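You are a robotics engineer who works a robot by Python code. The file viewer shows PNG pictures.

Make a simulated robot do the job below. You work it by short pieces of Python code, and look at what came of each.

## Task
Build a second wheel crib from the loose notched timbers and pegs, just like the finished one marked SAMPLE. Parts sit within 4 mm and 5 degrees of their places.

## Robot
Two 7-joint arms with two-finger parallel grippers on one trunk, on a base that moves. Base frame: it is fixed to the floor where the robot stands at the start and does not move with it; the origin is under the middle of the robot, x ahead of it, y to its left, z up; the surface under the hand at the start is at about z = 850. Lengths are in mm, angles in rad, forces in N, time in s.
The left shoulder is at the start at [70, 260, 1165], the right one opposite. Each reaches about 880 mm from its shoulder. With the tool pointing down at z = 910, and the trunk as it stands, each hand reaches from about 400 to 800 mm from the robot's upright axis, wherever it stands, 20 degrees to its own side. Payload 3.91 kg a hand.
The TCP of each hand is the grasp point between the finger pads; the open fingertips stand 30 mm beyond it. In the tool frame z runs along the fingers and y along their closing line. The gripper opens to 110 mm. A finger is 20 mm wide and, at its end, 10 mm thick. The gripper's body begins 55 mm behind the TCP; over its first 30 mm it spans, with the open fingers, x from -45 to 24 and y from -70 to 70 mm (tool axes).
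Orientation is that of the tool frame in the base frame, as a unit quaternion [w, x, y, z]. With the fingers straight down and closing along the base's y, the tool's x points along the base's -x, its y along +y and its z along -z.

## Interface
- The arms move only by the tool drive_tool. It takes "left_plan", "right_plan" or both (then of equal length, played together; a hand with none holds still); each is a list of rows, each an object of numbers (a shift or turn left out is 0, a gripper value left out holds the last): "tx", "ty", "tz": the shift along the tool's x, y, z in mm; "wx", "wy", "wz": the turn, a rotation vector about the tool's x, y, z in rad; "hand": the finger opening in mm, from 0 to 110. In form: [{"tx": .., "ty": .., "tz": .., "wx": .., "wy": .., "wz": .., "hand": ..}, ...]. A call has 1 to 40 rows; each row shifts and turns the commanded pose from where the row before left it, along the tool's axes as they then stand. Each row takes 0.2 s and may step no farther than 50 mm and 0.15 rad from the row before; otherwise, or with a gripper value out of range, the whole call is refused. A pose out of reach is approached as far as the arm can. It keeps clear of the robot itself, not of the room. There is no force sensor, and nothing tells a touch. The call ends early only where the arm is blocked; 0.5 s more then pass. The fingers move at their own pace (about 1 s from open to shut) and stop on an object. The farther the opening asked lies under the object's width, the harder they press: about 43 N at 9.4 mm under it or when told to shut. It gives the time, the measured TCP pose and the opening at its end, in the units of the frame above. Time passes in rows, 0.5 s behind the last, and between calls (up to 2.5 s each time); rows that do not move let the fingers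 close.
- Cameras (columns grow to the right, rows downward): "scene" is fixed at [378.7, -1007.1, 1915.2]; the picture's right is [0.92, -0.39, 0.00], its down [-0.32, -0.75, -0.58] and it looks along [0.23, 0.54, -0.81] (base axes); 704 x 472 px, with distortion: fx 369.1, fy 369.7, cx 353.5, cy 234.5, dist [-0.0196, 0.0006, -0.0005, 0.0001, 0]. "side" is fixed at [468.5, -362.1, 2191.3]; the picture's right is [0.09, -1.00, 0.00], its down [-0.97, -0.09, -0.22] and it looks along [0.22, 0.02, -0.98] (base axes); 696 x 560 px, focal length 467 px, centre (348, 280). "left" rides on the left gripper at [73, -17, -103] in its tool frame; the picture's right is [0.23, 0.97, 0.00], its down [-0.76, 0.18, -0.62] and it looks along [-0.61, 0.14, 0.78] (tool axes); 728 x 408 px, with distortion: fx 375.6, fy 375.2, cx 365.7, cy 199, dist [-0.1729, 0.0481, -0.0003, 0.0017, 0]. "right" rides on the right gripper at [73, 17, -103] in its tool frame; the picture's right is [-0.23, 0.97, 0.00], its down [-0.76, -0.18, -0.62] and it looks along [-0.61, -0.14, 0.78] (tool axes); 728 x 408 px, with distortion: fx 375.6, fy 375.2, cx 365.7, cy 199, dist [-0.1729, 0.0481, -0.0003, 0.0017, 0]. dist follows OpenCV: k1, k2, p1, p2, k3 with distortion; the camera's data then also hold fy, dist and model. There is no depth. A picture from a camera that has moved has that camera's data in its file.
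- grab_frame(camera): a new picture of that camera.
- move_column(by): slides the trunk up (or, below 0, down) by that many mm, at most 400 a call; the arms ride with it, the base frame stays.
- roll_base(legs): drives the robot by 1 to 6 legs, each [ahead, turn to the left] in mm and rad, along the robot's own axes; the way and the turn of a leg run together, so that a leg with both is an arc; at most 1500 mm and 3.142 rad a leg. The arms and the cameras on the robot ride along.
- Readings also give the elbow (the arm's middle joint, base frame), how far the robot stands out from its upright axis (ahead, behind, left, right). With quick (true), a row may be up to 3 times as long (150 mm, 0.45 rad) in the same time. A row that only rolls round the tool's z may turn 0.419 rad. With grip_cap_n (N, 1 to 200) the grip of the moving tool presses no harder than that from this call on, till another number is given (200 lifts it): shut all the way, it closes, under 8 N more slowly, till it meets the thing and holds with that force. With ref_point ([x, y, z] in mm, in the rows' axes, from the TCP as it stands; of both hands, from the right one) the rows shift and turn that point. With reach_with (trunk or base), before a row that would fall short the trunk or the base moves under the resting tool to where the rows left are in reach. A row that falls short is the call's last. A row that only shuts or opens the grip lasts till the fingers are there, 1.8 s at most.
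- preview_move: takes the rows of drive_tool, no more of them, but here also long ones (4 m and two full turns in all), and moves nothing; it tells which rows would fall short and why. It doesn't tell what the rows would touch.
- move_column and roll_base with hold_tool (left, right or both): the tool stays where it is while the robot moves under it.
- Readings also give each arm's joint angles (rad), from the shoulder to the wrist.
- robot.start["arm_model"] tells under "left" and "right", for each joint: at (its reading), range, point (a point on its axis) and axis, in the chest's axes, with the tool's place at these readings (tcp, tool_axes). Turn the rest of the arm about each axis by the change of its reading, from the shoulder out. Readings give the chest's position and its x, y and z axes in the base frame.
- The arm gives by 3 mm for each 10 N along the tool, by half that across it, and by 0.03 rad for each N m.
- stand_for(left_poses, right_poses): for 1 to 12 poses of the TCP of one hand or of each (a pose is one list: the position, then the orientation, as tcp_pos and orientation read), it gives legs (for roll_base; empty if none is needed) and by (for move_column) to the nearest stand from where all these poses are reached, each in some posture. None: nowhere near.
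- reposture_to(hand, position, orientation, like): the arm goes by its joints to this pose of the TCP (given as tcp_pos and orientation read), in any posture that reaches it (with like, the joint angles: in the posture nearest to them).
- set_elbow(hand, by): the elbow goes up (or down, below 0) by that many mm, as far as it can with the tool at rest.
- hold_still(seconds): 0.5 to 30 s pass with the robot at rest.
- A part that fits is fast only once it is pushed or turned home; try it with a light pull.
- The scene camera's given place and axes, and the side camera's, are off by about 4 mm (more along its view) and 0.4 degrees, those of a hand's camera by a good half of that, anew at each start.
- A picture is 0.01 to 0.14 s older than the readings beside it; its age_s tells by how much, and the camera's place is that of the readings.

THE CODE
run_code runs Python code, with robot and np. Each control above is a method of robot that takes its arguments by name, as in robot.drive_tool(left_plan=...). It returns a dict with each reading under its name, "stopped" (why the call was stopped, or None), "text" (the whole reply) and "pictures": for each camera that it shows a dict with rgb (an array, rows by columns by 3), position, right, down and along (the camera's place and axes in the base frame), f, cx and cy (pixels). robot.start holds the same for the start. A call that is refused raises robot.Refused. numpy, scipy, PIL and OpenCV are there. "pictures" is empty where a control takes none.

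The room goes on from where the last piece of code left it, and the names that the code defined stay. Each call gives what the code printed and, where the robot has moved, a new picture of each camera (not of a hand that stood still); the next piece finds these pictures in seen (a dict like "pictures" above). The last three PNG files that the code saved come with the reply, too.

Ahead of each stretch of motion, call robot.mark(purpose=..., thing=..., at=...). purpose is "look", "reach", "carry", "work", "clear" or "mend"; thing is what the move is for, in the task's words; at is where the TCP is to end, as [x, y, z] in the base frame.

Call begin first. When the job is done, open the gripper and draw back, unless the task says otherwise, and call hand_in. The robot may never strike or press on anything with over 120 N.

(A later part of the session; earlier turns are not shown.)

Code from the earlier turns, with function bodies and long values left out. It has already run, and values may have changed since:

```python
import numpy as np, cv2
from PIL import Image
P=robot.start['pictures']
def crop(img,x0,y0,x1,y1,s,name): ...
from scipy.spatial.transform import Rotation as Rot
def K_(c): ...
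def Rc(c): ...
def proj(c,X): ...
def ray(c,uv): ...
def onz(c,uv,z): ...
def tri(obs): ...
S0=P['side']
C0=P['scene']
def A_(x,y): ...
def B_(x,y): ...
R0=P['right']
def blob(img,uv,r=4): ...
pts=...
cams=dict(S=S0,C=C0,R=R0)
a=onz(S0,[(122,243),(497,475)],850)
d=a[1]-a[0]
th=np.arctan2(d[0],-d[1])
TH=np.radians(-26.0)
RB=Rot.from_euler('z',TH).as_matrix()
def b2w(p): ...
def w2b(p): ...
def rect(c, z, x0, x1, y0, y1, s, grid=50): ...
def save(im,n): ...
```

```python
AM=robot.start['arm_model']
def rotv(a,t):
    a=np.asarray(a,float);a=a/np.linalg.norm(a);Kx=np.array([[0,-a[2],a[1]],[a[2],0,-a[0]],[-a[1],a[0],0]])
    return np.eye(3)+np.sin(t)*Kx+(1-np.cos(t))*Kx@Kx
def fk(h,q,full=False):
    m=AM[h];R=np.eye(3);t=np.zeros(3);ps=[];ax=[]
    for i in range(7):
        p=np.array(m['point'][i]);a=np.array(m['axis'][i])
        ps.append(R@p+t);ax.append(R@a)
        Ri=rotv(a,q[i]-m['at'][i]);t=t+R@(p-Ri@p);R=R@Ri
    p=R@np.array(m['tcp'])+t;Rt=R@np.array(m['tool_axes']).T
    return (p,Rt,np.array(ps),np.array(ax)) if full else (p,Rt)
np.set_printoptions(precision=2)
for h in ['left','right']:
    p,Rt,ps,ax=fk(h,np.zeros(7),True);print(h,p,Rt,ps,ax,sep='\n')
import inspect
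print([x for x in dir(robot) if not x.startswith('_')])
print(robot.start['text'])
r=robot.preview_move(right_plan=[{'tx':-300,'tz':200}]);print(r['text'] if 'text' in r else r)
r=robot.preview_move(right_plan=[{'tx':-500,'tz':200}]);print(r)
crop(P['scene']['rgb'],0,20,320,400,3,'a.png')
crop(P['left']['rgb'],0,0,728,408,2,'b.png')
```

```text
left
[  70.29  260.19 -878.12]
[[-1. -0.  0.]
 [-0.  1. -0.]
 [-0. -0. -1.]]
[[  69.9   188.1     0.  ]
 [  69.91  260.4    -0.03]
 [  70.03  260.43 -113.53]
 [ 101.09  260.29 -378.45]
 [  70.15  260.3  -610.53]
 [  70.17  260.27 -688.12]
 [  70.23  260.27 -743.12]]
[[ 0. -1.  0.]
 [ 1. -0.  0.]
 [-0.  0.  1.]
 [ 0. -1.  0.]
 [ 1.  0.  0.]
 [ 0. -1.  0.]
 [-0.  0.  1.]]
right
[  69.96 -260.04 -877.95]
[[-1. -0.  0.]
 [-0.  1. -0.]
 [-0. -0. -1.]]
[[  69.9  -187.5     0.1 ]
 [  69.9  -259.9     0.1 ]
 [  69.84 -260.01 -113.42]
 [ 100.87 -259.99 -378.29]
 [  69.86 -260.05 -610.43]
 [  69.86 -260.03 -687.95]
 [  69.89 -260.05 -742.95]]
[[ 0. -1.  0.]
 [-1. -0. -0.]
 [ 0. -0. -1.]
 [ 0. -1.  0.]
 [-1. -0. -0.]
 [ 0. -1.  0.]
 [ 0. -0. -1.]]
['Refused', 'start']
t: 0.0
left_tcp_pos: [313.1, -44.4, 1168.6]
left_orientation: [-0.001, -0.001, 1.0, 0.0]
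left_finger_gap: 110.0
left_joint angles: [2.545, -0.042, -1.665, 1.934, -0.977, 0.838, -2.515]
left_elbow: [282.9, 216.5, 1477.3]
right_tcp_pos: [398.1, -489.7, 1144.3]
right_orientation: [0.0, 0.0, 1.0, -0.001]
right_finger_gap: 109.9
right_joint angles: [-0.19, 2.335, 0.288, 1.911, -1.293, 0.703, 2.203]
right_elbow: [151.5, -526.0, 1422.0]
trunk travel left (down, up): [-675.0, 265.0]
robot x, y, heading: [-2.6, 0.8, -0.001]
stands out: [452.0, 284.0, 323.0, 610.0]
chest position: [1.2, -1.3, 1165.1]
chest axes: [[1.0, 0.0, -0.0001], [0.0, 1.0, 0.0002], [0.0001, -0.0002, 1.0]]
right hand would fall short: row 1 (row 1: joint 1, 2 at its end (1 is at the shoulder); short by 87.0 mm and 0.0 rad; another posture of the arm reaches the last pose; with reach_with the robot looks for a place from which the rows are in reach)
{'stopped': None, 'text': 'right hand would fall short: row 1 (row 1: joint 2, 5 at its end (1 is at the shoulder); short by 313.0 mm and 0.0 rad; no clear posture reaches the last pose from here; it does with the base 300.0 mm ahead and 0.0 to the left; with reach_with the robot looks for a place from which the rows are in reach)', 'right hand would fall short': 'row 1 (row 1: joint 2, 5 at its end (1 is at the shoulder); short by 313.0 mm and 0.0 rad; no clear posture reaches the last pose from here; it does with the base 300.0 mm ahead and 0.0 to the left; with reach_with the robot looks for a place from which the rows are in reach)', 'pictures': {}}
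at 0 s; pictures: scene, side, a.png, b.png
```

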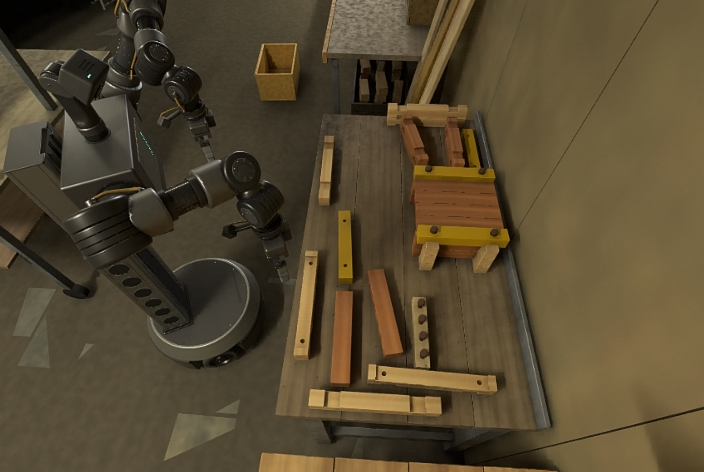

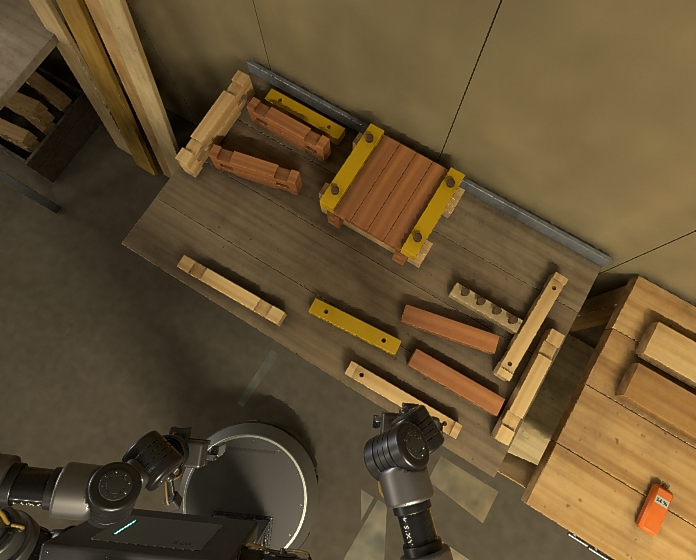

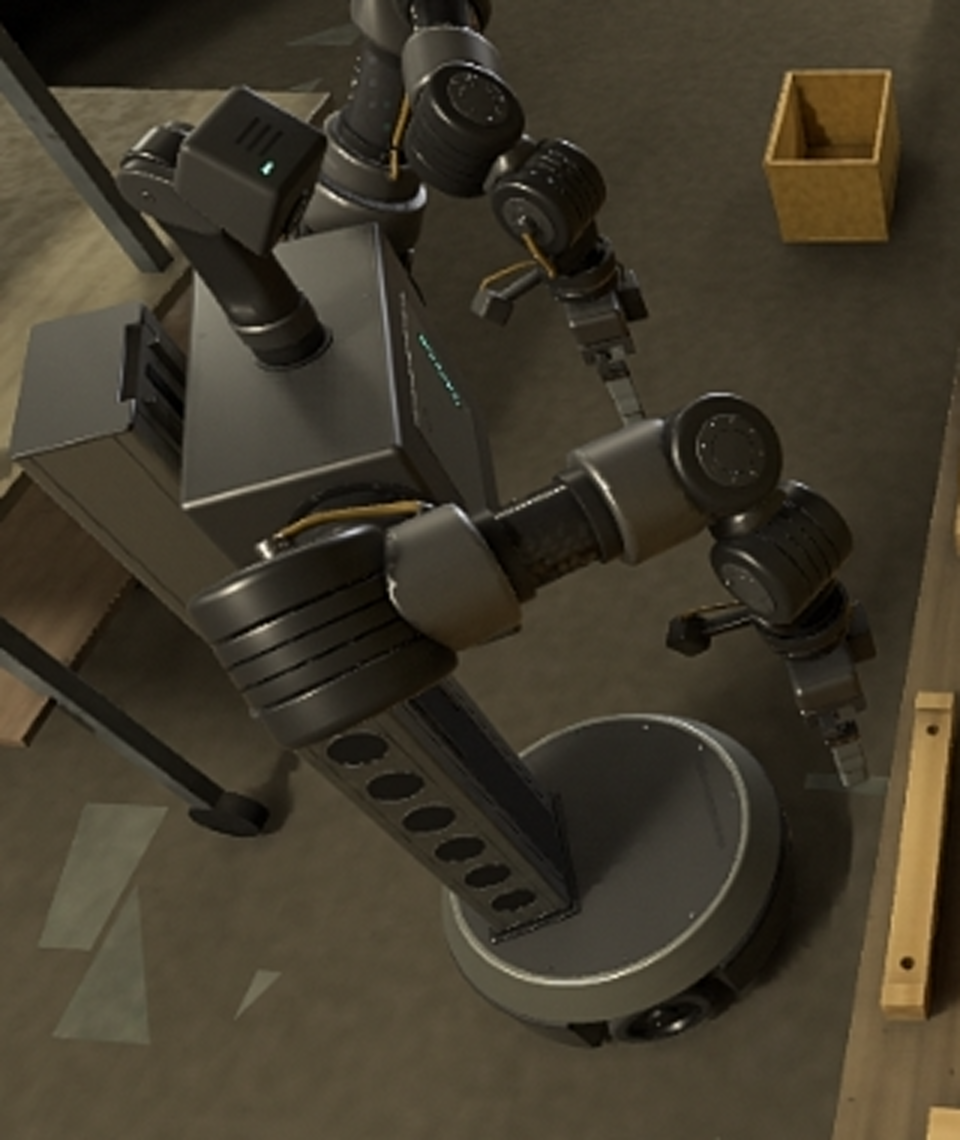

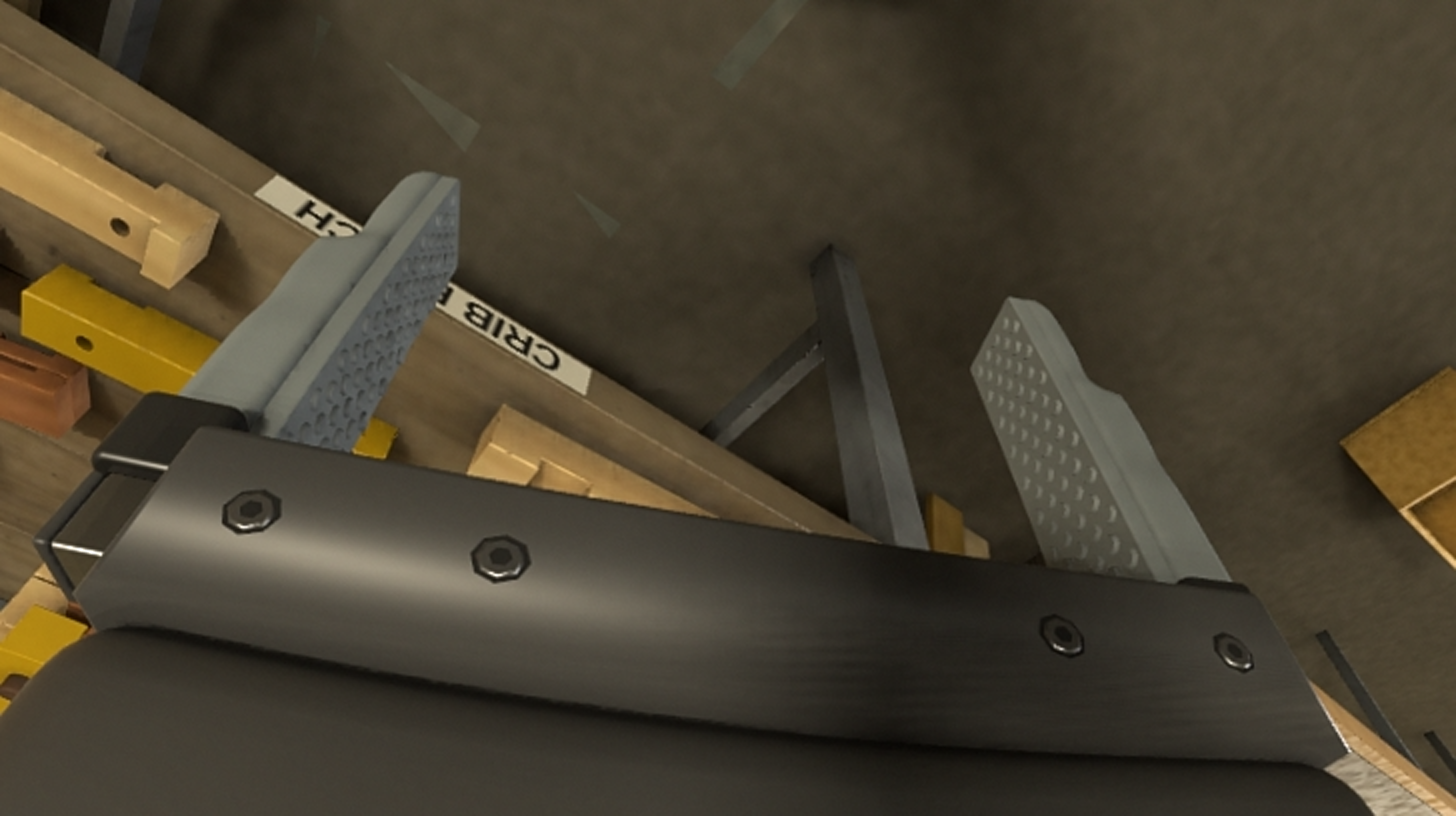

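```python
LIM=np.array(AM['left']['range'])
def Rdown(yaw,tilt=0.0):
    # tool pointing down; yaw = heading of the tool's -x (camera looks this way); tilt about tool y
    R0_=np.array([[-1,0,0],[0,1,0],[0,0,-1.]])
    return Rot.from_euler('z',yaw).as_matrix()@R0_@Rot.from_euler('y',tilt).as_matrix()
def ik(h,p,R,q0,it=60,marg=0.03,center=0.02):
    q=np.array(q0,float);lo=LIM[:,0]+marg;hi=LIM[:,1]-marg;mid=(lo+hi)/2;hw=(hi-lo)/2
    q=np.clip(q,lo,hi)
    for k in range(it):
        pp,RR,ps,ax=fk(h,q,True)
        e=np.r_[(p-pp)/300,Rot.from_matrix(R@RR.T).as_rotvec()]
        J=np.r_[np.cross(ax,pp-ps).T/300,ax.T]
        if np.linalg.norm(e)<3e-4 and k>6: break
        u=(q-mid)/hw; g=-center*np.sign(u)*np.abs(u)**5*8 if k<it-10 else np.zeros(7)
        free=np.ones(7,bool)
        for _ in range(3):
            Jf=J*free; Ji=Jf.T@np.linalg.inv(Jf@Jf.T+1e-4*np.eye(6))
            dq=Ji@e+(np.eye(7)-Ji@Jf)@(g*free)
            s=np.abs(dq).max()
            if s>0.3:dq*=0.3/s
            b=((q+dq<lo)|(q+dq>hi))&free&((q<=lo+1e-6)|(q>=hi-1e-6))
            if not b.any():break
            free&=~b
        q=np.clip(q+dq*free,lo,hi)
    pp,RR=fk(h,q)
    return q,np.linalg.norm(p-pp)+300*np.linalg.norm(Rot.from_matrix(R@RR.T).as_rotvec())
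# reach map, left arm, j7 left free
import time;t0=time.time()
LIM7=LIM.copy();LIM[6]=[-9,9]
for dz in [-150,-265,-400]:
    print('TCP z rel. chest',dz)
    for x in range(750,150,-50):
        s=''
        q=np.array([2.0,0.5,-1.4,1.5,-1.0,0.5,-2.0])
        for y in range(800,-450,-50):
            q1,e=ik('left',np.array([x,y,dz]),Rdown(0),[1.9,0.5,-1.3,1.3,-1.0,0.4,-1.5],it=40,marg=0.08)
            s+=(' %4.1f'%q1[6] if e<1 else '    .')
        print(x,s)
    print('   ',''.join('%5d'%y for y in range(800,-450,-50)))
LIM[:]=LIM7
print(time.time()-t0)
```

```text
TCP z rel. chest -150
750     .    .    .    .    .    .    .    .    .    .    .    .    .    .    .    .    .    .    .    .    .    .    .    .    .
700     .    .    .    .    .    .    .    .    .    .    .    .    .    .    .    .    .    .    .    .    .    .    .    .    .
650     .    .    .    .    .    .    . -4.5 -4.2 -4.1 -4.0 -3.9 -3.8 -3.7 -3.6 -3.5    .    .    .    .    .    .    .    .    .
600     .    .    .    .    . -4.6 -4.4 -4.2 -4.1 -3.9 -3.8 -3.7 -3.6 -3.5 -3.4 -3.4 -3.4    .    .    .    .    .    .    .    .
550     .    .    .    . -4.7 -4.5 -4.3 -4.1 -3.9 -3.8 -3.6 -3.5 -3.4 -3.3 -3.3 -3.2 -3.2 -3.2    .    .    .    .    .    .    .
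500     .    .    .    .    . -4.4 -4.2 -4.0 -3.8 -3.7 -3.5 -3.4 -3.3 -3.2 -3.1 -3.1 -3.0 -3.0 -3.0    .    .    .    .    .    .
450     .    .    .    .    .    . -4.1 -3.9 -3.7 -3.5 -3.4 -3.2 -3.1 -3.0 -3.0 -2.9 -2.9 -2.9 -2.9    .    .    .    .    .    .
400     .    .    .    .    .    .    . -3.8 -3.6 -3.4 -3.2 -3.1 -3.0 -2.9 -2.8 -2.7 -2.7 -2.7 -2.7    .    .    .    .    .    .
350     .    .    .    .    .    .    .    . -3.5    .    .    .    . -2.7 -2.6 -2.5 -2.5 -2.5 -2.6    .    .    .    .    .    .
300     .    .    .    .    .    .    .    .    .    .    .    .    .    .    . -2.3 -2.3 -2.4 -2.4    .    .    .    .    .    .
250     .    .    .    .    .    .    .    .    .    .    .    .    .    .    .    . -2.1 -2.2    .    .    .    .    .    .    .
200     .    . -4.8 -4.6    .    .    .    .    .    .    .    .    .    .    .    .    . -2.0    .    .    .    .    .    .    .
      800  750  700  650  600  550  500  450  400  350  300  250  200  150  100   50    0  -50 -100 -150 -200 -250 -300 -350 -400
TCP z rel. chest -265
750     .    .    .    .    .    .    .    .    .    .    .    .    .    .    .    .    .    .    .    .    .    .    .    .    .
700     .    .    .    .    .    .    .    .    . -4.3 -4.1 -4.0 -3.9 -3.9    .    .    .    .    .    .    .    .    .    .    .
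650     .    .    .    .    .    . -4.6 -4.3 -4.2 -4.0 -3.9 -3.8 -3.7 -3.7 -3.6 -3.6    .    .    .    .    .    .    .    .    .
600     .    .    .    . -4.7 -4.5 -4.3 -4.2 -4.0 -3.9 -3.8 -3.7 -3.6 -3.5 -3.4 -3.4 -3.4    .    .    .    .    .    .    .    .
550     .    .    . -4.8 -4.6 -4.4 -4.2 -4.1 -3.9 -3.8 -3.6 -3.5 -3.4 -3.3 -3.3 -3.2 -3.2 -3.2    .    .    .    .    .    .    .
500     .    . -4.9 -4.7 -4.5 -4.3 -4.1 -4.0 -3.8 -3.7 -3.5 -3.4 -3.3 -3.2 -3.1 -3.1 -3.0 -3.0 -3.1    .    .    .    .    .    .
450     . -5.1 -4.9 -4.7 -4.5 -4.3 -4.1 -3.9 -3.7 -3.6 -3.4 -3.3 -3.1 -3.0 -3.0 -2.9 -2.9 -2.9 -2.9    .    .    .    .    .    .
400  -5.3 -5.1 -4.8 -4.6 -4.4 -4.2 -4.0 -3.8 -3.6 -3.4 -3.3 -3.1 -3.0 -2.9 -2.8 -2.8 -2.7 -2.7 -2.7    .    .    .    .    .    .
350  -5.3    .    .    .    .    . -4.0 -3.8 -3.5    .    .    .    . -2.7 -2.6 -2.6 -2.5 -2.6 -2.6    .    .    .    .    .    .
300     .    .    .    .    .    .    .    .    .    .    .    .    .    .    . -2.3 -2.3 -2.4    .    .    .    .    .    .    .
250     .    . -4.8 -4.6 -4.4    .    .    .    .    .    .    .    .    .    .    . -2.1    .    .    .    .    .    .    .    .
200     . -5.0 -4.8 -4.6 -4.4 -4.2    .    .    .    .    .    .    .    .    .    .    .    .    .    .    .    .    .    .    .
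      800  750  700  650  600  550  500  450  400  350  300  250  200  150  100   50    0  -50 -100 -150 -200 -250 -300 -350 -400
TCP z rel. chest -400
750     .    .    .    .    .    .    .    .    .    .    .    .    .    .    .    .    .    .    .    .    .    .    .    .    .
700     .    .    .    .    .    .    .    .    .    .    .    .    .    .    .    .    .    .    .    .    .    .    .    .    .
650     .    .    .    .    .    . -4.4 -4.4 -4.3 -4.2 -4.1 -4.0 -3.9 -3.8 -3.8 -3.6    .    .    .    .    .    .    .    .    .
600     .    .    .    . -4.6 -4.6 -4.4 -4.3 -4.1 -4.0 -3.9 -3.8 -3.7 -3.6 -3.6 -3.6 -3.6    .    .    .    .    .    .    .    .
550     .    .    . -4.7 -4.6 -4.4 -4.3 -4.2 -4.0 -3.9 -3.8 -3.6 -3.6 -3.5 -3.4 -3.4 -3.4 -3.4    .    .    .    .    .    .    .
500     .    . -4.8 -4.7 -4.5 -4.4 -4.2 -4.1 -3.9 -3.8 -3.7 -3.5 -3.4 -3.3 -3.3 -3.2 -3.2 -3.2    .    .    .    .    .    .    .
450     . -4.9 -4.8 -4.7 -4.5 -4.3 -4.2 -4.0 -3.9 -3.7 -3.5 -3.4 -3.3 -3.2 -3.1 -3.1 -3.0 -3.0 -3.1    .    .    .    .    .    .
400  -4.9 -5.0 -4.8 -4.6 -4.5 -4.3 -4.1 -4.0 -3.8 -3.6 -3.4 -3.3 -3.2 -3.0 -3.0 -2.9 -2.9 -2.9 -2.9    .    .    .    .    .    .
350  -5.1 -4.9 -4.8 -4.6 -4.5 -4.3 -4.1 -3.9 -3.7 -3.5 -3.3 -3.1 -3.0 -2.9 -2.8 -2.7 -2.7 -2.7 -2.8    .    .    .    .    .    .
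300  -5.1 -4.9 -4.8 -4.6 -4.5 -4.3 -4.1 -3.9 -3.7 -3.4 -3.2 -3.0 -2.8 -2.7 -2.6 -2.5 -2.5 -2.6    .    .    .    .    .    .    .
250  -5.1 -5.0 -4.8 -4.7 -4.5 -4.4 -4.2 -3.9 -3.7    .    .    .    .    . -2.3 -2.3 -2.3 -2.4    .    .    .    .    .    .    .
200  -5.2 -5.0 -4.9 -4.7 -4.6 -4.4 -4.2 -4.0    .    .    .    .    .    .    . -2.1    .    .    .    .    .    .    .    .    .
      800  750  700  650  600  550  500  450  400  350  300  250  200  150  100   50    0  -50 -100 -150 -200 -250 -300 -350 -400
21.05665898323059
at 0 s; pictures: none, as the robot has not moved
```

```python
src=r'''
from scipy import ndimage as ndi
D=dict(Ll=345.,Lr=272.,W=40.,H=40.,sl=109.,sr=88.,nw=43.,nd=10.,rl=300.,rd=8.,hs=127.,Lp=272.,Wp=50.,Hp=20.,pd=3.,Wc=45.,Hc=35.,cd=3.,zt=850.)
def prof(kind,D):
    def side(L,z,notches,sg):
        v=[(-L/2,z)]
        for c,w,d in notches: v+=[(c-w/2,z),(c-w/2,z+sg*d),(c+w/2,z+sg*d),(c+w/2,z)]
        return v+[(L/2,z)]
    nl=[(-D['sl'],D['nw'],D['nd']),(D['sl'],D['nw'],D['nd'])]
    nr=lambda d:[(-D['sr'],D['nw'],d),(D['sr'],D['nw'],d)]
    if kind=='sill': L,W,H,b,t=D['Ll'],D['W'],D['H'],[],nl
    if kind=='light': L,W,H,b,t=D['Ll'],D['W'],D['H'],nl,nl
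    if kind=='bearer': L,W,H,b,t=D['Ll'],D['W'],D['H'],nl,[(0,D['rl'],D['rd'])]
    if kind=='red': L,W,H,b,t=D['Lr'],D['W'],D['H'],nr(D['nd']),nr(D['nd'])
    if kind=='plank': L,W,H,b,t=D['Lp'],D['Wp'],D['Hp'],nr(D['pd']),[]
    if kind=='curb': L,W,H,b,t=D['Lp'],D['Wc'],D['Hc'],nr(D['cd']),[]
    if kind=='rack': L,W,H,b,t=D['Lk'],D['Wk'],D['Hk'],[],[]
    v=np.array(side(L,0,b,1)+side(L,H,t,-1)[::-1])
    return v,W,(L,H,b,t)
def verts(kind,D):
    v,W,_=prof(kind,D);n=len(v)
    V=np.r_[np.c_[v[:,0],np.full(n,-W/2),v[:,1]],np.c_[v[:,0],np.full(n,W/2),v[:,1]]]
    E=[(i,(i+1)%n) for i in range(n)]+[(n+i,n+(i+1)%n) for i in range(n)]+[(i,n+i) for i in range(n)]
    return V,np.array(E)
def boxes(kind,D):
    v,W,(L,H,b,t)=prof(kind,D);xs=np.unique(np.round(v[:,0],3));B=[]
    for x0,x1 in zip(xs[:-1],xs[1:]):
        m=(x0+x1)/2;z0=0;z1=H
        for c,w,d in b:
            if abs(m-c)<w/2:z0=d
        for c,w,d in t:
            if abs(m-c)<w/2:z1=H-d
        B.append([[x0,-W/2,z0],[x1,W/2,z1]])
    return np.array(B)
def holes(kind,D):
    if kind=='bearer': return np.array([[-D['hs'],0,D['H']-D['rd']],[D['hs'],0,D['H']-D['rd']]])
    if kind=='curb': return np.array([[-D['sr'],0,D['Hc']],[D['sr'],0,D['Hc']]])
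    return np.zeros((0,3))
def Rz(a): c,s=np.cos(a),np.sin(a);return np.array([[c,-s,0],[s,c,0],[0,0,1.]])
def pose(p,D):
    # part -> (R,t) in the base frame ; x,y,yaw are in the bench frame; z is an expression above the bench
    if 'Rt' in p: return p['Rt']
    z=eval(p['z'],{},D) if isinstance(p['z'],str) else p['z']
    R=Rz(TH+np.radians(p['yaw']))
    if p.get('pitch',0) or p.get('roll',0): R=R@Rot.from_euler('yx',[p.get('pitch',0),p.get('roll',0)],degrees=True).as_matrix()
    return R,b2w([p['x'],p['y'],D['zt']+z+p.get('dz',0)])
def occluded(C,X,parts,D,eps=0.6):
    d=X-C;L=np.linalg.norm(d,axis=1);occ=np.zeros(len(X),bool)
    for p in parts.values():
        R,t=pose(p,D);o=(C-t)@R;dd=d@R;dd=np.where(np.abs(dd)<1e-9,1e-9,dd)
        for lo,hi in boxes(p['kind'],D):
            lo=lo+np.array([0,.05,.05]);hi=hi-np.array([0,.05,.05])
            t1=(lo-o)/dd;t2=(hi-o)/dd
            tn=np.minimum(t1,t2).max(1);tf=np.maximum(t1,t2).min(1)
            occ|=(tn<tf)&(tn<1-eps/L)&(tf>0)
    return occ
def infov(c,X):
    Y=(X-c['position'])@Rc(c).T
    ok=(Y[:,2]>20)&((Y[:,0]**2+Y[:,1]**2)<2.2*Y[:,2]**2)
    uv=proj(c,X);h,w=c['rgb'].shape[:2]
    ok&=(uv[:,0]>4)&(uv[:,0]<w-5)&(uv[:,1]>4)&(uv[:,1]<h-5)
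    if c.get('mask') is not None:
        i=np.clip(uv[:,1].astype(int),0,h-1);j=np.clip(uv[:,0].astype(int),0,w-1);ok&=c['mask'][i,j]
    return ok
def samples(c,name,parts,D,step=4.,end=1.5):
    p=parts[name];V,E=verts(p['kind'],D);R,t=pose(p,D);Vw=V@R.T+t
    out=[]
    for k,(a,b) in enumerate(E):
        dist=np.linalg.norm((Vw[a]+Vw[b])/2-c['position']);e=Vw[b]-Vw[a];r=((Vw[a]+Vw[b])/2-c['position'])/dist
        lp=np.linalg.norm(e-r*(e@r))*c['f']/dist
        if lp<2*end+1: continue
        n=max(1,int((lp-2*end)/step))
        for s in (end+(np.arange(n)+.5)*(lp-2*end)/n)/lp: out.append((a,b,s))
    if not out: return np.zeros((0,3))
    o=np.array(out);X=spts(o,Vw)
    ok=infov(c,X);o=o[ok];X=X[ok]
    if len(o): o=o[~occluded(c['position'],X,parts,D)]
    return o
def spts(o,Vw): return Vw[o[:,0].astype(int)]*(1-o[:,2:3])+Vw[o[:,1].astype(int)]*o[:,2:3]
def overlay(c,parts,D,box=None,s=3,names=None,pts=None,gain=1.0):
    h,w=c['rgb'].shape[:2];x0,y0,x1,y1=box or (0,0,w,h)
    im=cv2.resize(np.clip(c['rgb'][y0:y1,x0:x1]*gain,0,255).astype(np.uint8),None,fx=s,fy=s,interpolation=cv2.INTER_CUBIC)
    f=lambda uv:tuple(np.round(((uv-[x0,y0]+.5)*s-.5)*8).astype(int).tolist())
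    for n in (parts if names is None else names):
        o=samples(c,n,parts,D,step=6./s,end=0.3)
        p=parts[n];V,E=verts(p['kind'],D);R,t=pose(p,D)
        if len(o):
            for uv in proj(c,spts(o,V@R.T+t)): cv2.circle(im,f(uv),5,(0,255,255),-1,cv2.LINE_AA,3)
        Hh=holes(p['kind'],D)
        if len(Hh):
            Hh=Hh@R.T+t
            for uv in proj(c,Hh)[infov(c,Hh)]: cv2.circle(im,f(uv),10,(255,0,255),-1,cv2.LINE_AA,3)
    if pts is not None:
        for uv in pts: cv2.circle(im,f(np.array(uv)),8,(255,0,0),-1,cv2.LINE_AA,3)
    return im
'''
open('lib1.py','w').write(src);exec(src)
D.update(Lk=205.,Wk=44.,Hk=30.)
parts={
'SA':dict(kind='sill',x=632,y=303,yaw=91.7-3.4,z='0'),
'SB':dict(kind='sill',x=837,y=-545,yaw=0,z='0'),
'B1':dict(kind='bearer',x=625,y=-265,yaw=91.5,z='0'),
'B2':dict(kind='bearer',x=988,y=-475,yaw=-2.3,z='0'),
'P1b':dict(kind='plank',x=740,y=-367,yaw=91,z='0'),'P1t':dict(kind='plank',x=740,y=-367,yaw=91,z='Hp'),
'P2b':dict(kind='plank',x=858,y=-283,yaw=102.5,z='0'),'P2t':dict(kind='plank',x=858,y=-283,yaw=102.5,z='Hp'),
'Y1':dict(kind='curb',x=726,y=-51,yaw=94.5,z='0'),'Y2':dict(kind='curb',x=1213,y=426,yaw=90,z='0'),
'R1b':dict(kind='red',x=975,y=450,yaw=102.5,z='0'),'R1t':dict(kind='red',x=975,y=450,yaw=102.5,z='H'),
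'R2b':dict(kind='red',x=1137,y=440,yaw=90,z='0'),'R2t':dict(kind='red',x=1137,y=440,yaw=90,z='H'),
'Lb':dict(kind='light',x=1040,y=636,yaw=0.7,z='0'),'Lt':dict(kind='light',x=1040,y=636,yaw=0.7,z='H'),
'K':dict(kind='rack',x=966,y=-340,yaw=90,z='0')}
parts['SA']['yaw']=91.7
save(overlay(S0,parts,D,(160,50,480,340),4),'a.png')
save(overlay(S0,parts,D,(290,250,590,470),4),'b.png')
save(overlay(R0,parts,D,(0,0,728,300),2),'c.png')
g=[robot.grab_frame(camera='side')['pictures']['side'] for _ in range(2)]
print(np.abs(g[0]['rgb'].astype(int)-g[1]['rgb']).mean(),np.abs(g[0]['rgb'].astype(int)-S0['rgb']).mean())
r=robot.grab_frame(camera='right');print(r['text'],r['pictures']['right']['position'],np.abs(r['pictures']['right']['rgb'].astype(int)-R0['rgb']).mean())
```

```text
0.8436918445539136 0.8440005815544609
taken [ 325.3 -470.5 1247.7] 0.9617236317603964
at 0 s; pictures: a.png, b.png, c.png
```

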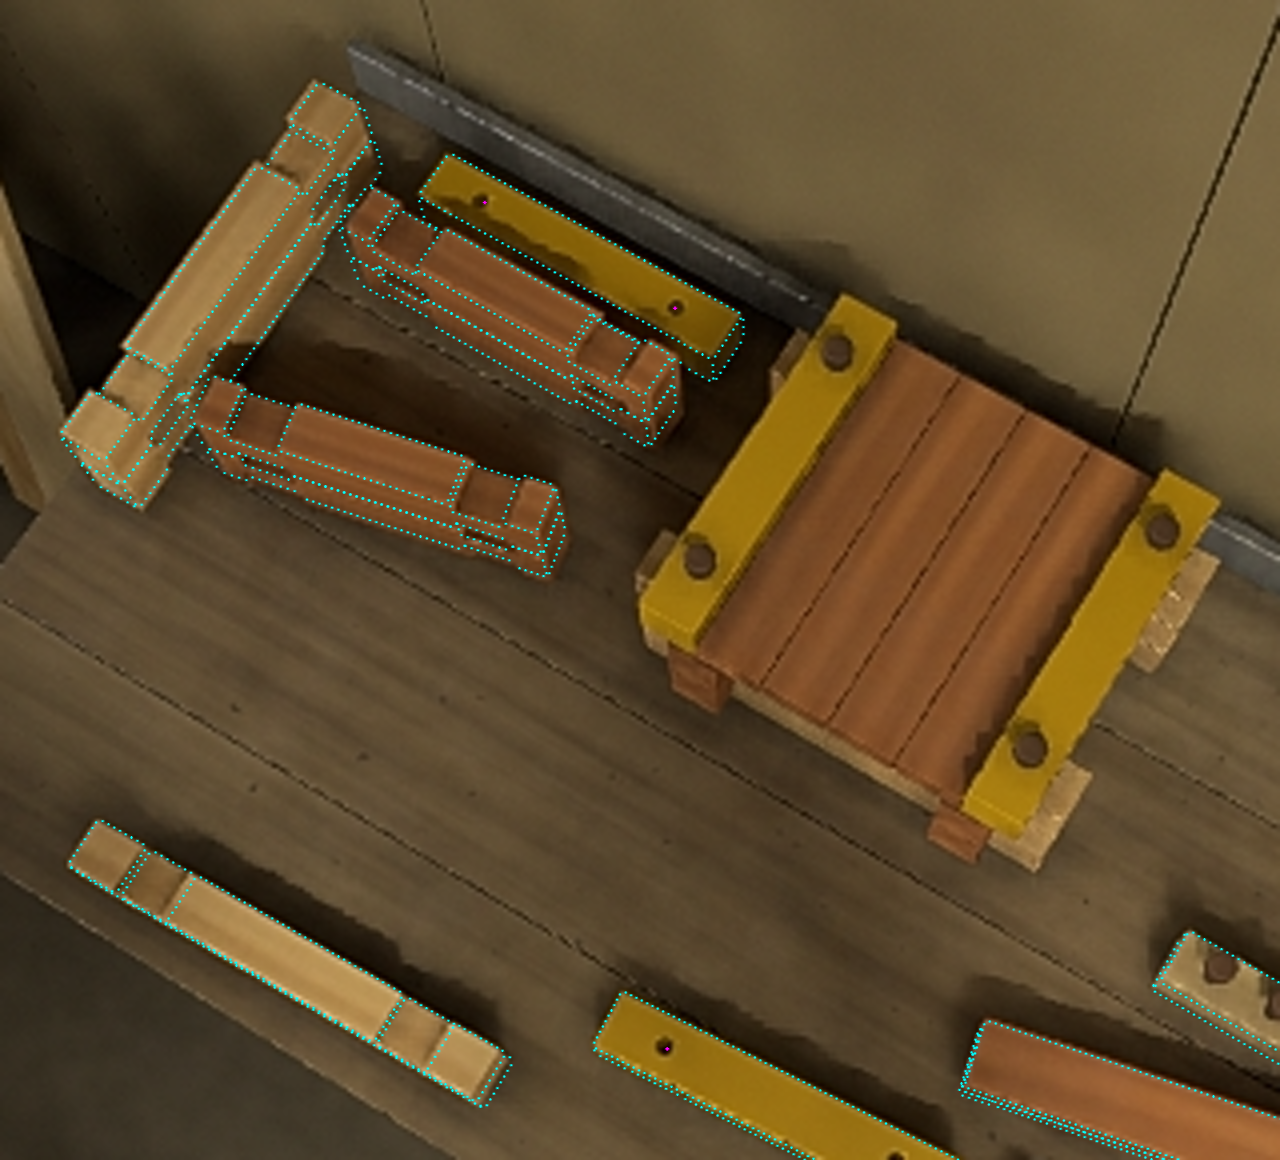

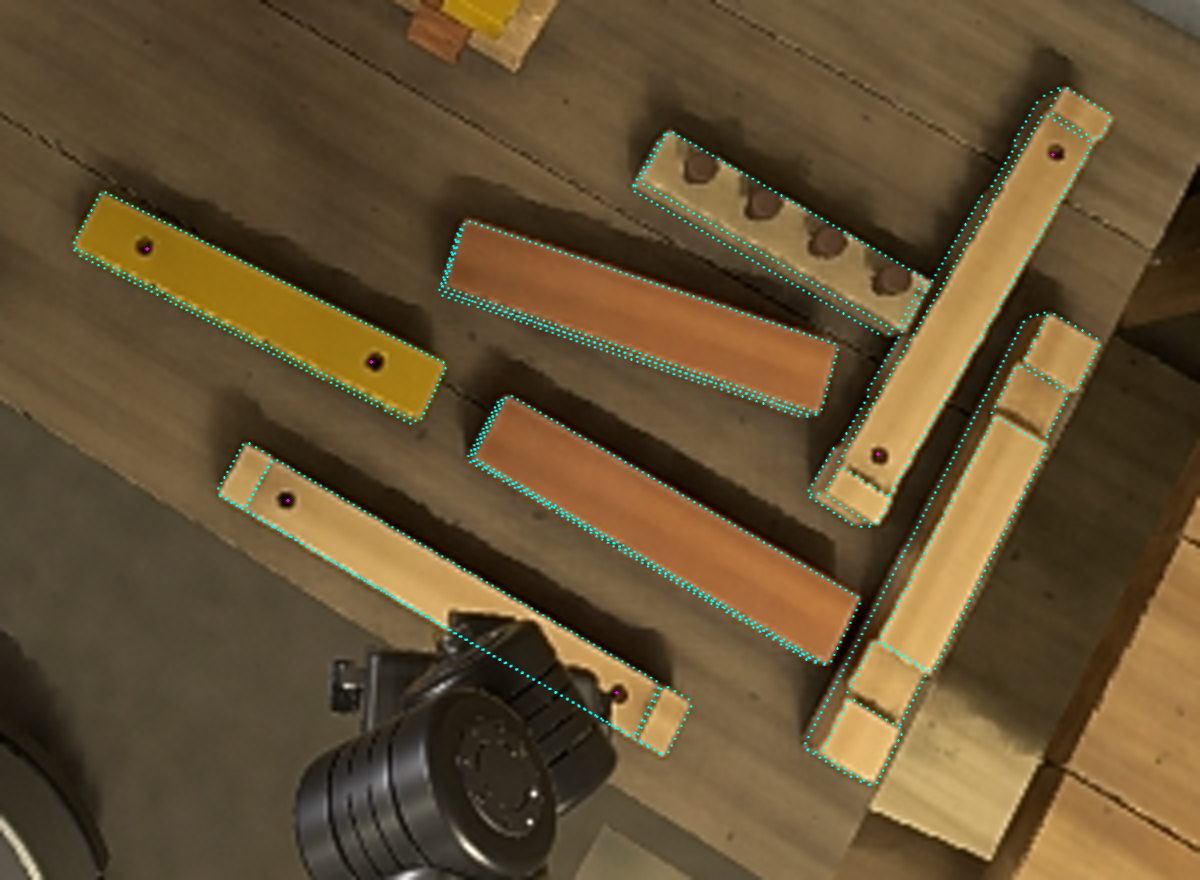

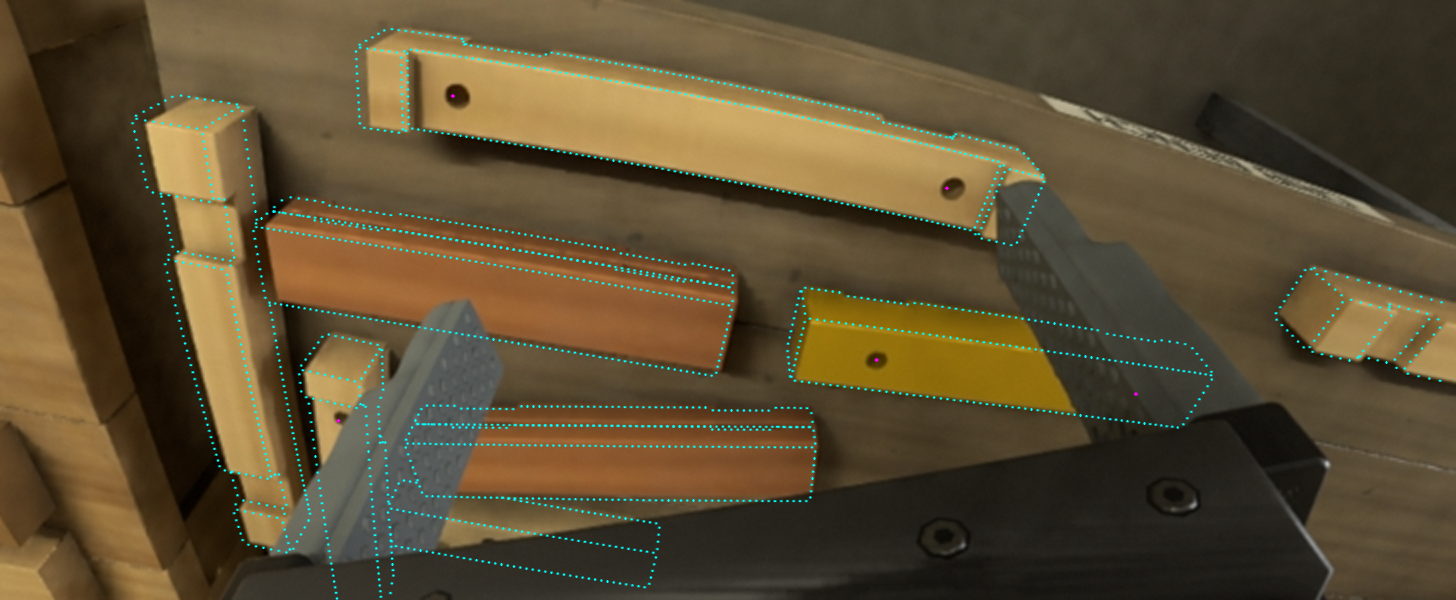

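```python
src=r'''
import copy
CAMOFF={'left':np.array([73,-17,-103.]),'right':np.array([73,17,-103.])}
def q2R(q): return Rot.from_quat([q[1],q[2],q[3],q[0]]).as_matrix()
def R2q(R): q=Rot.from_matrix(R).as_quat();return [float(q[3]),float(q[0]),float(q[1]),float(q[2])]
def tcp(r,h): return np.array(r[h+'_tcp_pos'],float),q2R(r[h+'_orientation'])
def tcp_fk(r,h):
    p,R=fk(h,r[h+'_joint angles']);C=np.array(r['chest axes']).T
    return C@p+np.array(r['chest position']),C@R
def hullmask(m,uv,d=0):
    hl=cv2.convexHull(np.clip(uv,-3000,3000).astype(np.int32));cv2.fillConvexPoly(m,hl,0)
    if d: cv2.polylines(m,[hl],True,0,2*d)
def boxpts(lo,hi,n=2):
    return np.array([[x,y,z] for x in np.linspace(lo[0],hi[0],n) for y in np.linspace(lo[1],hi[1],n) for z in np.linspace(lo[2],hi[2],n)])
BODY={'right':[(0,408),(60,408),(85,355),(112,278),(400,233),(600,205),(645,198),(668,235),(668,300),(728,390),(728,408)],
      'left':[(0,408),(0,335),(30,305),(14,270),(45,222),(72,193),(125,200),(400,258),(590,285),(625,290),(680,375),(705,408)]}
def robotmask(c,name,r):
    h,w=c['rgb'].shape[:2];m=np.ones((h,w),np.uint8)
    for hd in ['left','right']:
        p,R=tcp(r,hd);g=r[hd+'_finger_gap']/2
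        own=(hd==name)
        if own:
            R=Rc(c).T@CAMR[hd].T; p=c['position']-R@CAMOFF[hd]
            pl=np.array(BODY[hd],np.int32);cv2.fillPoly(m,[pl],0);cv2.polylines(m,[pl],True,0,8)
        for s in (1,-1):
            for lo,hi in [((-10,g,0),(10,g+10,30)),((-10,g,-52),(10,g+16,5))]:
                X=boxpts(lo,hi)*[1,s,1]@R.T+p
                if ((X-c['position'])@c['along']).min()>10 and (own or infov(dict(c,mask=None),X).any()): hullmask(m,proj(c,X),5 if own else 2)
        if not own:
            _,_,ps,_=fk(hd,r[hd+'_joint angles'],True);ps=ps@np.array(r['chest axes'])+np.array(r['chest position'])
            ch=[(ps[1],ps[3],75),(ps[3],ps[4],62),(ps[4],ps[5],65),(ps[5],p-R[:,2]*100,60),(p+R@[-10,55,-70],p+R@[-10,-55,-70],40),(p+R@[0,0,-130],p+R@(CAMOFF[hd]+[10,0,-5]),28)]
            for a,b,rad in ch:
                X=np.linspace(a,b,14);Y=(X-c['position'])@Rc(c).T
                for x,y in zip(X,Y):
                    if y[2]>40 and y[0]**2+y[1]**2<2.2*y[2]**2:
                        uv=proj(c,x)[0];cv2.circle(m,(int(uv[0]),int(uv[1])),int(rad*c['f']/y[2]*1.1)+2,0,-1)
    return m>0
CAL={k:np.zeros(6) for k in ['scene','side','left','right']}
CALSD={'scene':[4,4,6,.007,.007,.007],'side':[4,4,6,.007,.007,.007],'left':[2,2,2.5,.004,.004,.004],'right':[2,2,2.5,.004,.004,.004]}
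VSD=np.array([1,1,1,.0015,.0015,.0015])
def cam(v,cal=None,vc=None):
    c=dict(v['c']);k=CAL[v['name']] if cal is None else cal;vc=v['vc'] if vc is None else vc
    R=Rc(c).T;p=c['position']+R@k[:3];R=R@Rot.from_rotvec(k[3:]).as_matrix()
    if v['name'] in CAMOFF:
        Q=Rot.from_rotvec(vc[3:]).as_matrix();t=v['T'][0];p=t+vc[:3]+Q@(p-t);R=Q@R
    c.update(position=p,right=R[:,0],down=R[:,1],along=R[:,2]);return c
def toolpose(v,vc=None):
    vc=v['vc'] if vc is None else vc
    return v['T'][0]+vc[:3],Rot.from_rotvec(vc[3:]).as_matrix()@v['T'][1]
VIEWS=[]
def mkview(name,c,r,present,n=3):
    c=dict(c);ims=[c['rgb'].astype(np.float32)]+[robot.grab_frame(camera=name)['pictures'][name]['rgb'].astype(np.float32) for _ in range(n)]
    c['rgb']=np.mean(ims,0);U,_,Vt=np.linalg.svd(Rc(c));M=U@Vt;c.update(right=M[0],down=M[1],along=M[2])
    c['mask']=robotmask(c,name,r)
    v=dict(name=name,c=c,r={k:x for k,x in r.items() if k not in('pictures','arm_model')},present=list(present),vc=np.zeros(6),id=len(VIEWS))
    if name in CAMOFF:
        R=Rc(c).T@CAMR[name].T;v['T']=(c['position']-R@CAMOFF[name],R)
    v['sm']=np.stack([ndi.spline_filter(c['rgb'][...,i],3) for i in range(3)]).astype(np.float32)
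    c['rgb']=np.clip(c['rgb']+.5,0,255).astype(np.uint8)
    VIEWS.append(v);return v
GR={}
def pose(p,D,G=None):
    if 'Rt' in p: return p['Rt']
    ev=lambda e: eval(e,{},D) if isinstance(e,str) else e
    x,y,yaw=ev(p['x'])+p.get('dx',0),ev(p['y'])+p.get('dy',0),p['yaw']
    if 'grp' in p:
        g=(G or GR)[p['grp']];a=np.radians(g['yaw'])
        x,y,yaw=g['x']+x*np.cos(a)-y*np.sin(a),g['y']+x*np.sin(a)+y*np.cos(a),yaw+g['yaw']
    R=Rz(TH+np.radians(yaw))
    if p.get('pitch',0) or p.get('roll',0): R=R@Rot.from_euler('yx',[p.get('pitch',0),p.get('roll',0)],degrees=True).as_matrix()
    return R,b2w([x,y,D['zt']+ev(p['z'])+p.get('dz',0)])
def vparts(v):
    return {n:(parts[n] if 'hand' not in parts[n] else dict(parts[n],Rt=heldpose(parts[n],v))) for n in v['present']}
def heldpose(p,v):
    t,R=toolpose(v) if v['name']==p['hand'] else tcp(v['r'],p['hand'])
    Rr,tr=heldrel(p);return R@Rr,t+R@tr
def heldrel(p):
    # part frame in the tool frame
    Rr=Rot.from_euler('y',p.get('tilt',0),degrees=True).as_matrix().T@np.diag([-1,1,-1.])@Rz(np.radians(p['yaw']))@Rot.from_euler('yx',[p.get('pitch',0),p.get('roll',0)],degrees=True).as_matrix()
    return Rr,Rr@np.array([p['x'],p['y'],p['z']],float)
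def measure(v,name,rng,step=4.,minstr=2.0):
    c=cam(v);ps=vparts(v);o=samples(c,name,ps,D,step,end=2.0)
    if not len(o): return None
    p=ps[name];V,E=verts(p['kind'],D);R,t=pose(p,D);Vw=V@R.T+t
    X=spts(o,Vw);uv=proj(c,X);e=Vw[o[:,1].astype(int)]-Vw[o[:,0].astype(int)];e/=np.linalg.norm(e,axis=1,keepdims=True)
    tg=proj(c,X+e*.5)-uv;tg/=np.linalg.norm(tg,axis=1,keepdims=True);nr=np.c_[-tg[:,1],tg[:,0]]
    s=np.arange(-rng-1.5,rng+1.51,.25);ts=np.array([-1.5,-.5,.5,1.5])
    Q=uv[:,None,None]+s[None,:,None,None]*nr[:,None,None]+ts[None,None,:,None]*tg[:,None,None]
    I=np.stack([ndi.map_coordinates(v['sm'][i],[Q[...,1],Q[...,0]],order=3,prefilter=False,mode='nearest').mean(2) for i in range(3)],-1)
    g=np.linalg.norm(ndi.gaussian_filter1d(I,2.0,axis=1,order=1,mode='nearest'),axis=2)*4
    pk=(g>=np.roll(g,1,1))&(g>np.roll(g,-1,1))&(np.abs(s)<=rng)
    sc=np.where(pk,np.sqrt(g)*np.exp(-.5*(s/(rng*.7))**2),0);j=np.clip(sc.argmax(1),1,len(s)-2);i=np.arange(len(j))
    a,b,cc=g[i,j-1],g[i,j],g[i,j+1];off=s[j]+.25*np.clip(.5*(a-cc)/np.minimum(a-2*b+cc,-1e-9),-1,1)
    ok=(sc.max(1)>0)&(b>minstr)
    # drop samples that have another model edge close by
    key=o[:,0]*1000+o[:,1]
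    od=v['_dense'];dd=od[0][None]-uv[:,None];dn=np.abs((dd*nr[:,None]).sum(2));dt=np.abs((dd*tg[:,None]).sum(2))
    par=np.abs(tg@od[1].T)>.85
    ok&=~((dn>.35)&(dn<2.6)&(dt<2.5)&par).any(1)
    if not ok.any(): return None
    o,uv,nr,off,b,key=[z[ok] for z in (o,uv,nr,off,b,key)]
    u,inv,cnt=np.unique(key,return_inverse=True,return_counts=True)
    s1=np.sqrt(.2**2+(2.0/b)**2)
    sd=np.sqrt(s1**2+cnt[inv]*(.2**2+(1./b)**2))
    return dict(v=v,name=name,o=o,uv=uv+nr*off[:,None],nr=nr,sd=sd,s1=s1)
def dense(v):
    c=cam(v);ps=vparts(v);U=[np.zeros((0,2))];T=[np.zeros((0,2))];vis=[]
    for n,p in ps.items():
        V,E=verts(p['kind'],D);R,t=pose(p,D);Vw=V@R.T+t
        if not infov(dict(c,mask=None),np.r_[Vw,np.linspace(Vw[0],Vw[len(Vw)//4],8)]).any(): continue
        o=samples(c,n,ps,D,4.,.3)
        if not len(o):continue
        X=spts(o,Vw);uv=proj(c,X);e=Vw[o[:,1].astype(int)]-Vw[o[:,0].astype(int)];e/=np.linalg.norm(e,axis=1,keepdims=True)
        tg=proj(c,X+e*.5)-uv;U.append(uv);T.append(tg/np.linalg.norm(tg,axis=1,keepdims=True));vis.append(n)
    v['_dense']=(np.concatenate(U),np.concatenate(T));return vis
def mholes(v,name,rng):
    c=cam(v);ps=vparts(v);p=ps[name];Hh=holes(p['kind'],D)
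    if not len(Hh) or p.get('pegged'): return None
    R,t=pose(p,D);X=Hh@R.T+t;ok=infov(c,X)&~occluded(c['position'],X,ps,D);out=[]
    for i in np.where(ok)[0]:
        rp=D.get('hr',6)*c['f']/np.linalg.norm(X[i]-c['position']);uv=proj(c,X[i])[0];r=int(rp*1.6+1.5)
        h,w=c['rgb'].shape[:2]
        if uv.min()<r+8 or uv[0]>w-r-8 or uv[1]>h-r-8: continue
        if not c['mask'][int(uv[1])-r:int(uv[1])+r,int(uv[0])-r:int(uv[0])+r].all(): continue
        try: m=holefit(v,c,X[i],R,rng)
        except Exception as ex: continue
        if m is not None: out.append((i,m))
    if not out: return None
    n=len(out)
    return dict(v=v,name=name,hi=np.repeat([i for i,_ in out],2),uv=np.repeat([m for _,m in out],2,0),nr=np.tile(np.eye(2),(n,1)),sd=np.full(2*n,.2),s1=np.full(2*n,.3))
def holefit(v,c,X,R,rng,full=False):
    mmpp=np.linalg.norm(X-c['position'])/c['f'];hr=D.get('hr',6.);X=X.copy()
    if mmpp>1.6: 
        uv=proj(c,X)[0];m=blob(c['rgb'],uv,3);return m if np.linalg.norm(m-uv)<rng+1 else None
    a=np.linspace(0,2*np.pi,32,endpoint=False);dr=np.outer(np.cos(a),R[:,0])+np.outer(np.sin(a),R[:,1])
    X0=X.copy()
    for it in range(3):
        rr=np.arange(1.5,hr+4.5,.1);Q=proj(c,(X+rr[None,:,None]*dr[:,None]).reshape(-1,3))
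        I=sum(ndi.map_coordinates(v['sm'][i],[Q[:,1],Q[:,0]],order=3,prefilter=False,mode='nearest') for i in range(2)).reshape(32,-1)
        g=ndi.gaussian_filter1d(I,5*mmpp,axis=1,order=1,mode='nearest');j=g.argmax(1);r=rr[j];w=g.max(1)>0.25*np.median(g.max(1))
        A=np.c_[np.cos(a),np.sin(a),np.ones(32)];ww=w*1.
        for _ in range(4):
            s=np.linalg.lstsq(A*ww[:,None],r*ww,rcond=None)[0];ww=w/np.sqrt(1+((A@s-r)/.3)**2)
        X=X+s[0]*R[:,0]+s[1]*R[:,1]
    if np.median(np.abs(A@s-r))>.5 or abs(s[2]-hr)>1.5: return None
    if full: return X,s[2]
    return proj(c,X)[0]
def resid(m):
    v=m['v'];p=parts[m['name']];R,t=heldpose(p,v) if 'hand' in p else pose(p,D)
    if 'hi' in m: X=holes(p['kind'],D)[m['hi']]@R.T+t
    else: X=spts(m['o'],verts(p['kind'],D)[0]@R.T+t)
    return ((proj(cam(v),X)-m['uv'])*m['nr']).sum(1)
def fit(views,names,dims=(),cals=(),freeview=True,rngs=(4,3,2,1.5),grps=(),only=None,keys={},priors={},verbose=True,calprior=None):
    # names: parts whose poses are free; only: parts that are measured (default: all present)
    prm=[]
    for n in names:
        p=parts[n]
        for k in keys.get(n,['dx','dy','yaw'] if 'grp' in p else ['x','y','yaw']):
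            p.setdefault(k,0.);prm.append((p,k,.02,priors.get((n,k),(p[k],20)),('p',n)))
    for g in grps:
        for k in ['x','y','yaw']: prm.append((GR[g],k,.02,(GR[g][k],20),('g',g)))
    for k in dims: prm.append((D,k,.02,priors.get(k,(D[k],8)),('d',k)))
    for cn in cals:
        for i in range(6): prm.append((CAL[cn],i,.02 if i<3 else 1e-4,(0,CALSD[cn][i]),('c',cn)))
    if freeview:
        for v in views:
            if v['name'] in CAMOFF:
                for i in range(6): prm.append((v['vc'],i,.02 if i<3 else 1e-4,(v.get('vc0',np.zeros(6))[i],v.get('vsd',VSD)[i]),('v',v['id'])))
    N=len(prm)
    for rng in rngs:
        M=[]
        for v in views:
            for n in dense(v):
                if only is not None and n not in only: continue
                rr=rng if v['name'] in CAMOFF else min(rng,max(1.5,rng*.6))
                M+=[m for m in (measure(v,n,rr),mholes(v,n,rr)) if m is not None]
        for it in range(2):
            Hs=np.zeros((N,N));gs=np.zeros(N)
            for m in M:
                r0=resid(m);v=m['v'];p=parts[m['name']];idx=[];J=[]
                for i,(o,k,e,pr,(ty,n)) in enumerate(prm):
                    if (ty=='p' and n==m['name']) or (ty=='g' and p.get('grp')==n) or ty=='d' or (ty=='c' and n==v['name']) or (ty=='v' and n==v['id']):
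                        o[k]+=e;J.append((resid(m)-r0)/e);o[k]-=e;idx.append(i)
                if not idx: continue
                J=np.array(J).T;w=1/m['sd']**2/(1+(r0/np.maximum(1.5*m['s1'],rng*.33))**2)
                Hs[np.ix_(idx,idx)]+=J.T@(J*w[:,None]);gs[idx]+=J.T@(w*r0)
            for i,(o,k,e,pr,_) in enumerate(prm): Hs[i,i]+=1/pr[1]**2;gs[i]+=(o[k]-pr[0])/pr[1]**2
            dx=-np.linalg.solve(Hs,gs)
            for (o,k,*_),d in zip(prm,dx): o[k]+=d
    sd=np.sqrt(np.diag(np.linalg.inv(Hs)))
    if verbose:
        last=None;s=''
        for (o,k,e,pr,tg),x in zip(prm,sd):
            if tg!=last and not(tg[0]=='d' and last and last[0]=='d'): s+='\n%s %s:'%tg
            last=tg;sc=1000 if e<1e-3 else 1
            s+=' %s%.2f(%.2f)'%(str(k)+'=' if isinstance(k,str) else '',o[k]*sc,x*sc)
        print(s[1:])
        print('resid',[(v['id'],v['name'],int(sum(len(m['uv']) for m in M if m['v'] is v)),round(float(np.median(np.abs(np.concatenate([resid(m) for m in M if m['v'] is v]+[[0]])))),2)) for v in views])
    return M
def show(v,fn,box=None,s=2,names=None,gain=1.0,M=None):
    pts=None
    if M is not None: pts=np.concatenate([m['uv'] for m in M if m['v'] is v]+[np.zeros((0,2))])
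    save(overlay(cam(v),vparts(v),D,box,s,names,pts,gain),fn)
'''
open('lib2.py','w').write(src);exec(src)
# nominal camera axes in the tool frame (columns right, down, along)
CAMR={}
for h,sg in (('left',1),('right',-1)):
    Rt=tcp(robot.start,h)[1];M=Rt.T@Rc(P[h]).T;print(h,np.round(M.T,4).tolist(),Rt.T@(P[h]['position']-tcp(robot.start,h)[0]))
    Rt=tcp_fk(robot.start,h)[1];M=Rt.T@Rc(P[h]).T;print('  fk',np.round(M.T,4).tolist(),Rt.T@(P[h]['position']-tcp_fk(robot.start,h)[0]))
print(repr(robot.start['left_orientation']),repr(robot.start['left_joint angles']),P['left']['right'].tolist())
```

```text
left [[0.2269, 0.9739, 0.0007], [-0.7603, 0.1776, -0.6248], [-0.6086, 0.1414, 0.7808]] [  74.84  -17.75 -103.55]
  fk [[0.2274, 0.9737, 0.0021], [-0.7602, 0.1789, -0.6246], [-0.6086, 0.1405, 0.781]] [  75.47  -16.56 -103.07]
right [[-0.2271, 0.9739, -0.0013], [-0.761, -0.1782, -0.6238], [-0.6077, -0.1407, 0.7816]] [  72.8    18.99 -103.44]
  fk [[-0.2281, 0.9737, 0.0009], [-0.762, -0.1779, -0.6227], [-0.6061, -0.1429, 0.7825]] [  73.88   18.36 -102.11]
[-0.001, -0.001, 1.0, 0.0] [2.545, -0.042, -1.665, 1.934, -0.977, 0.838, -2.515] [-0.2288, 0.9734, -0.0002]
at 0 s; pictures: none, as the robot has not moved
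```

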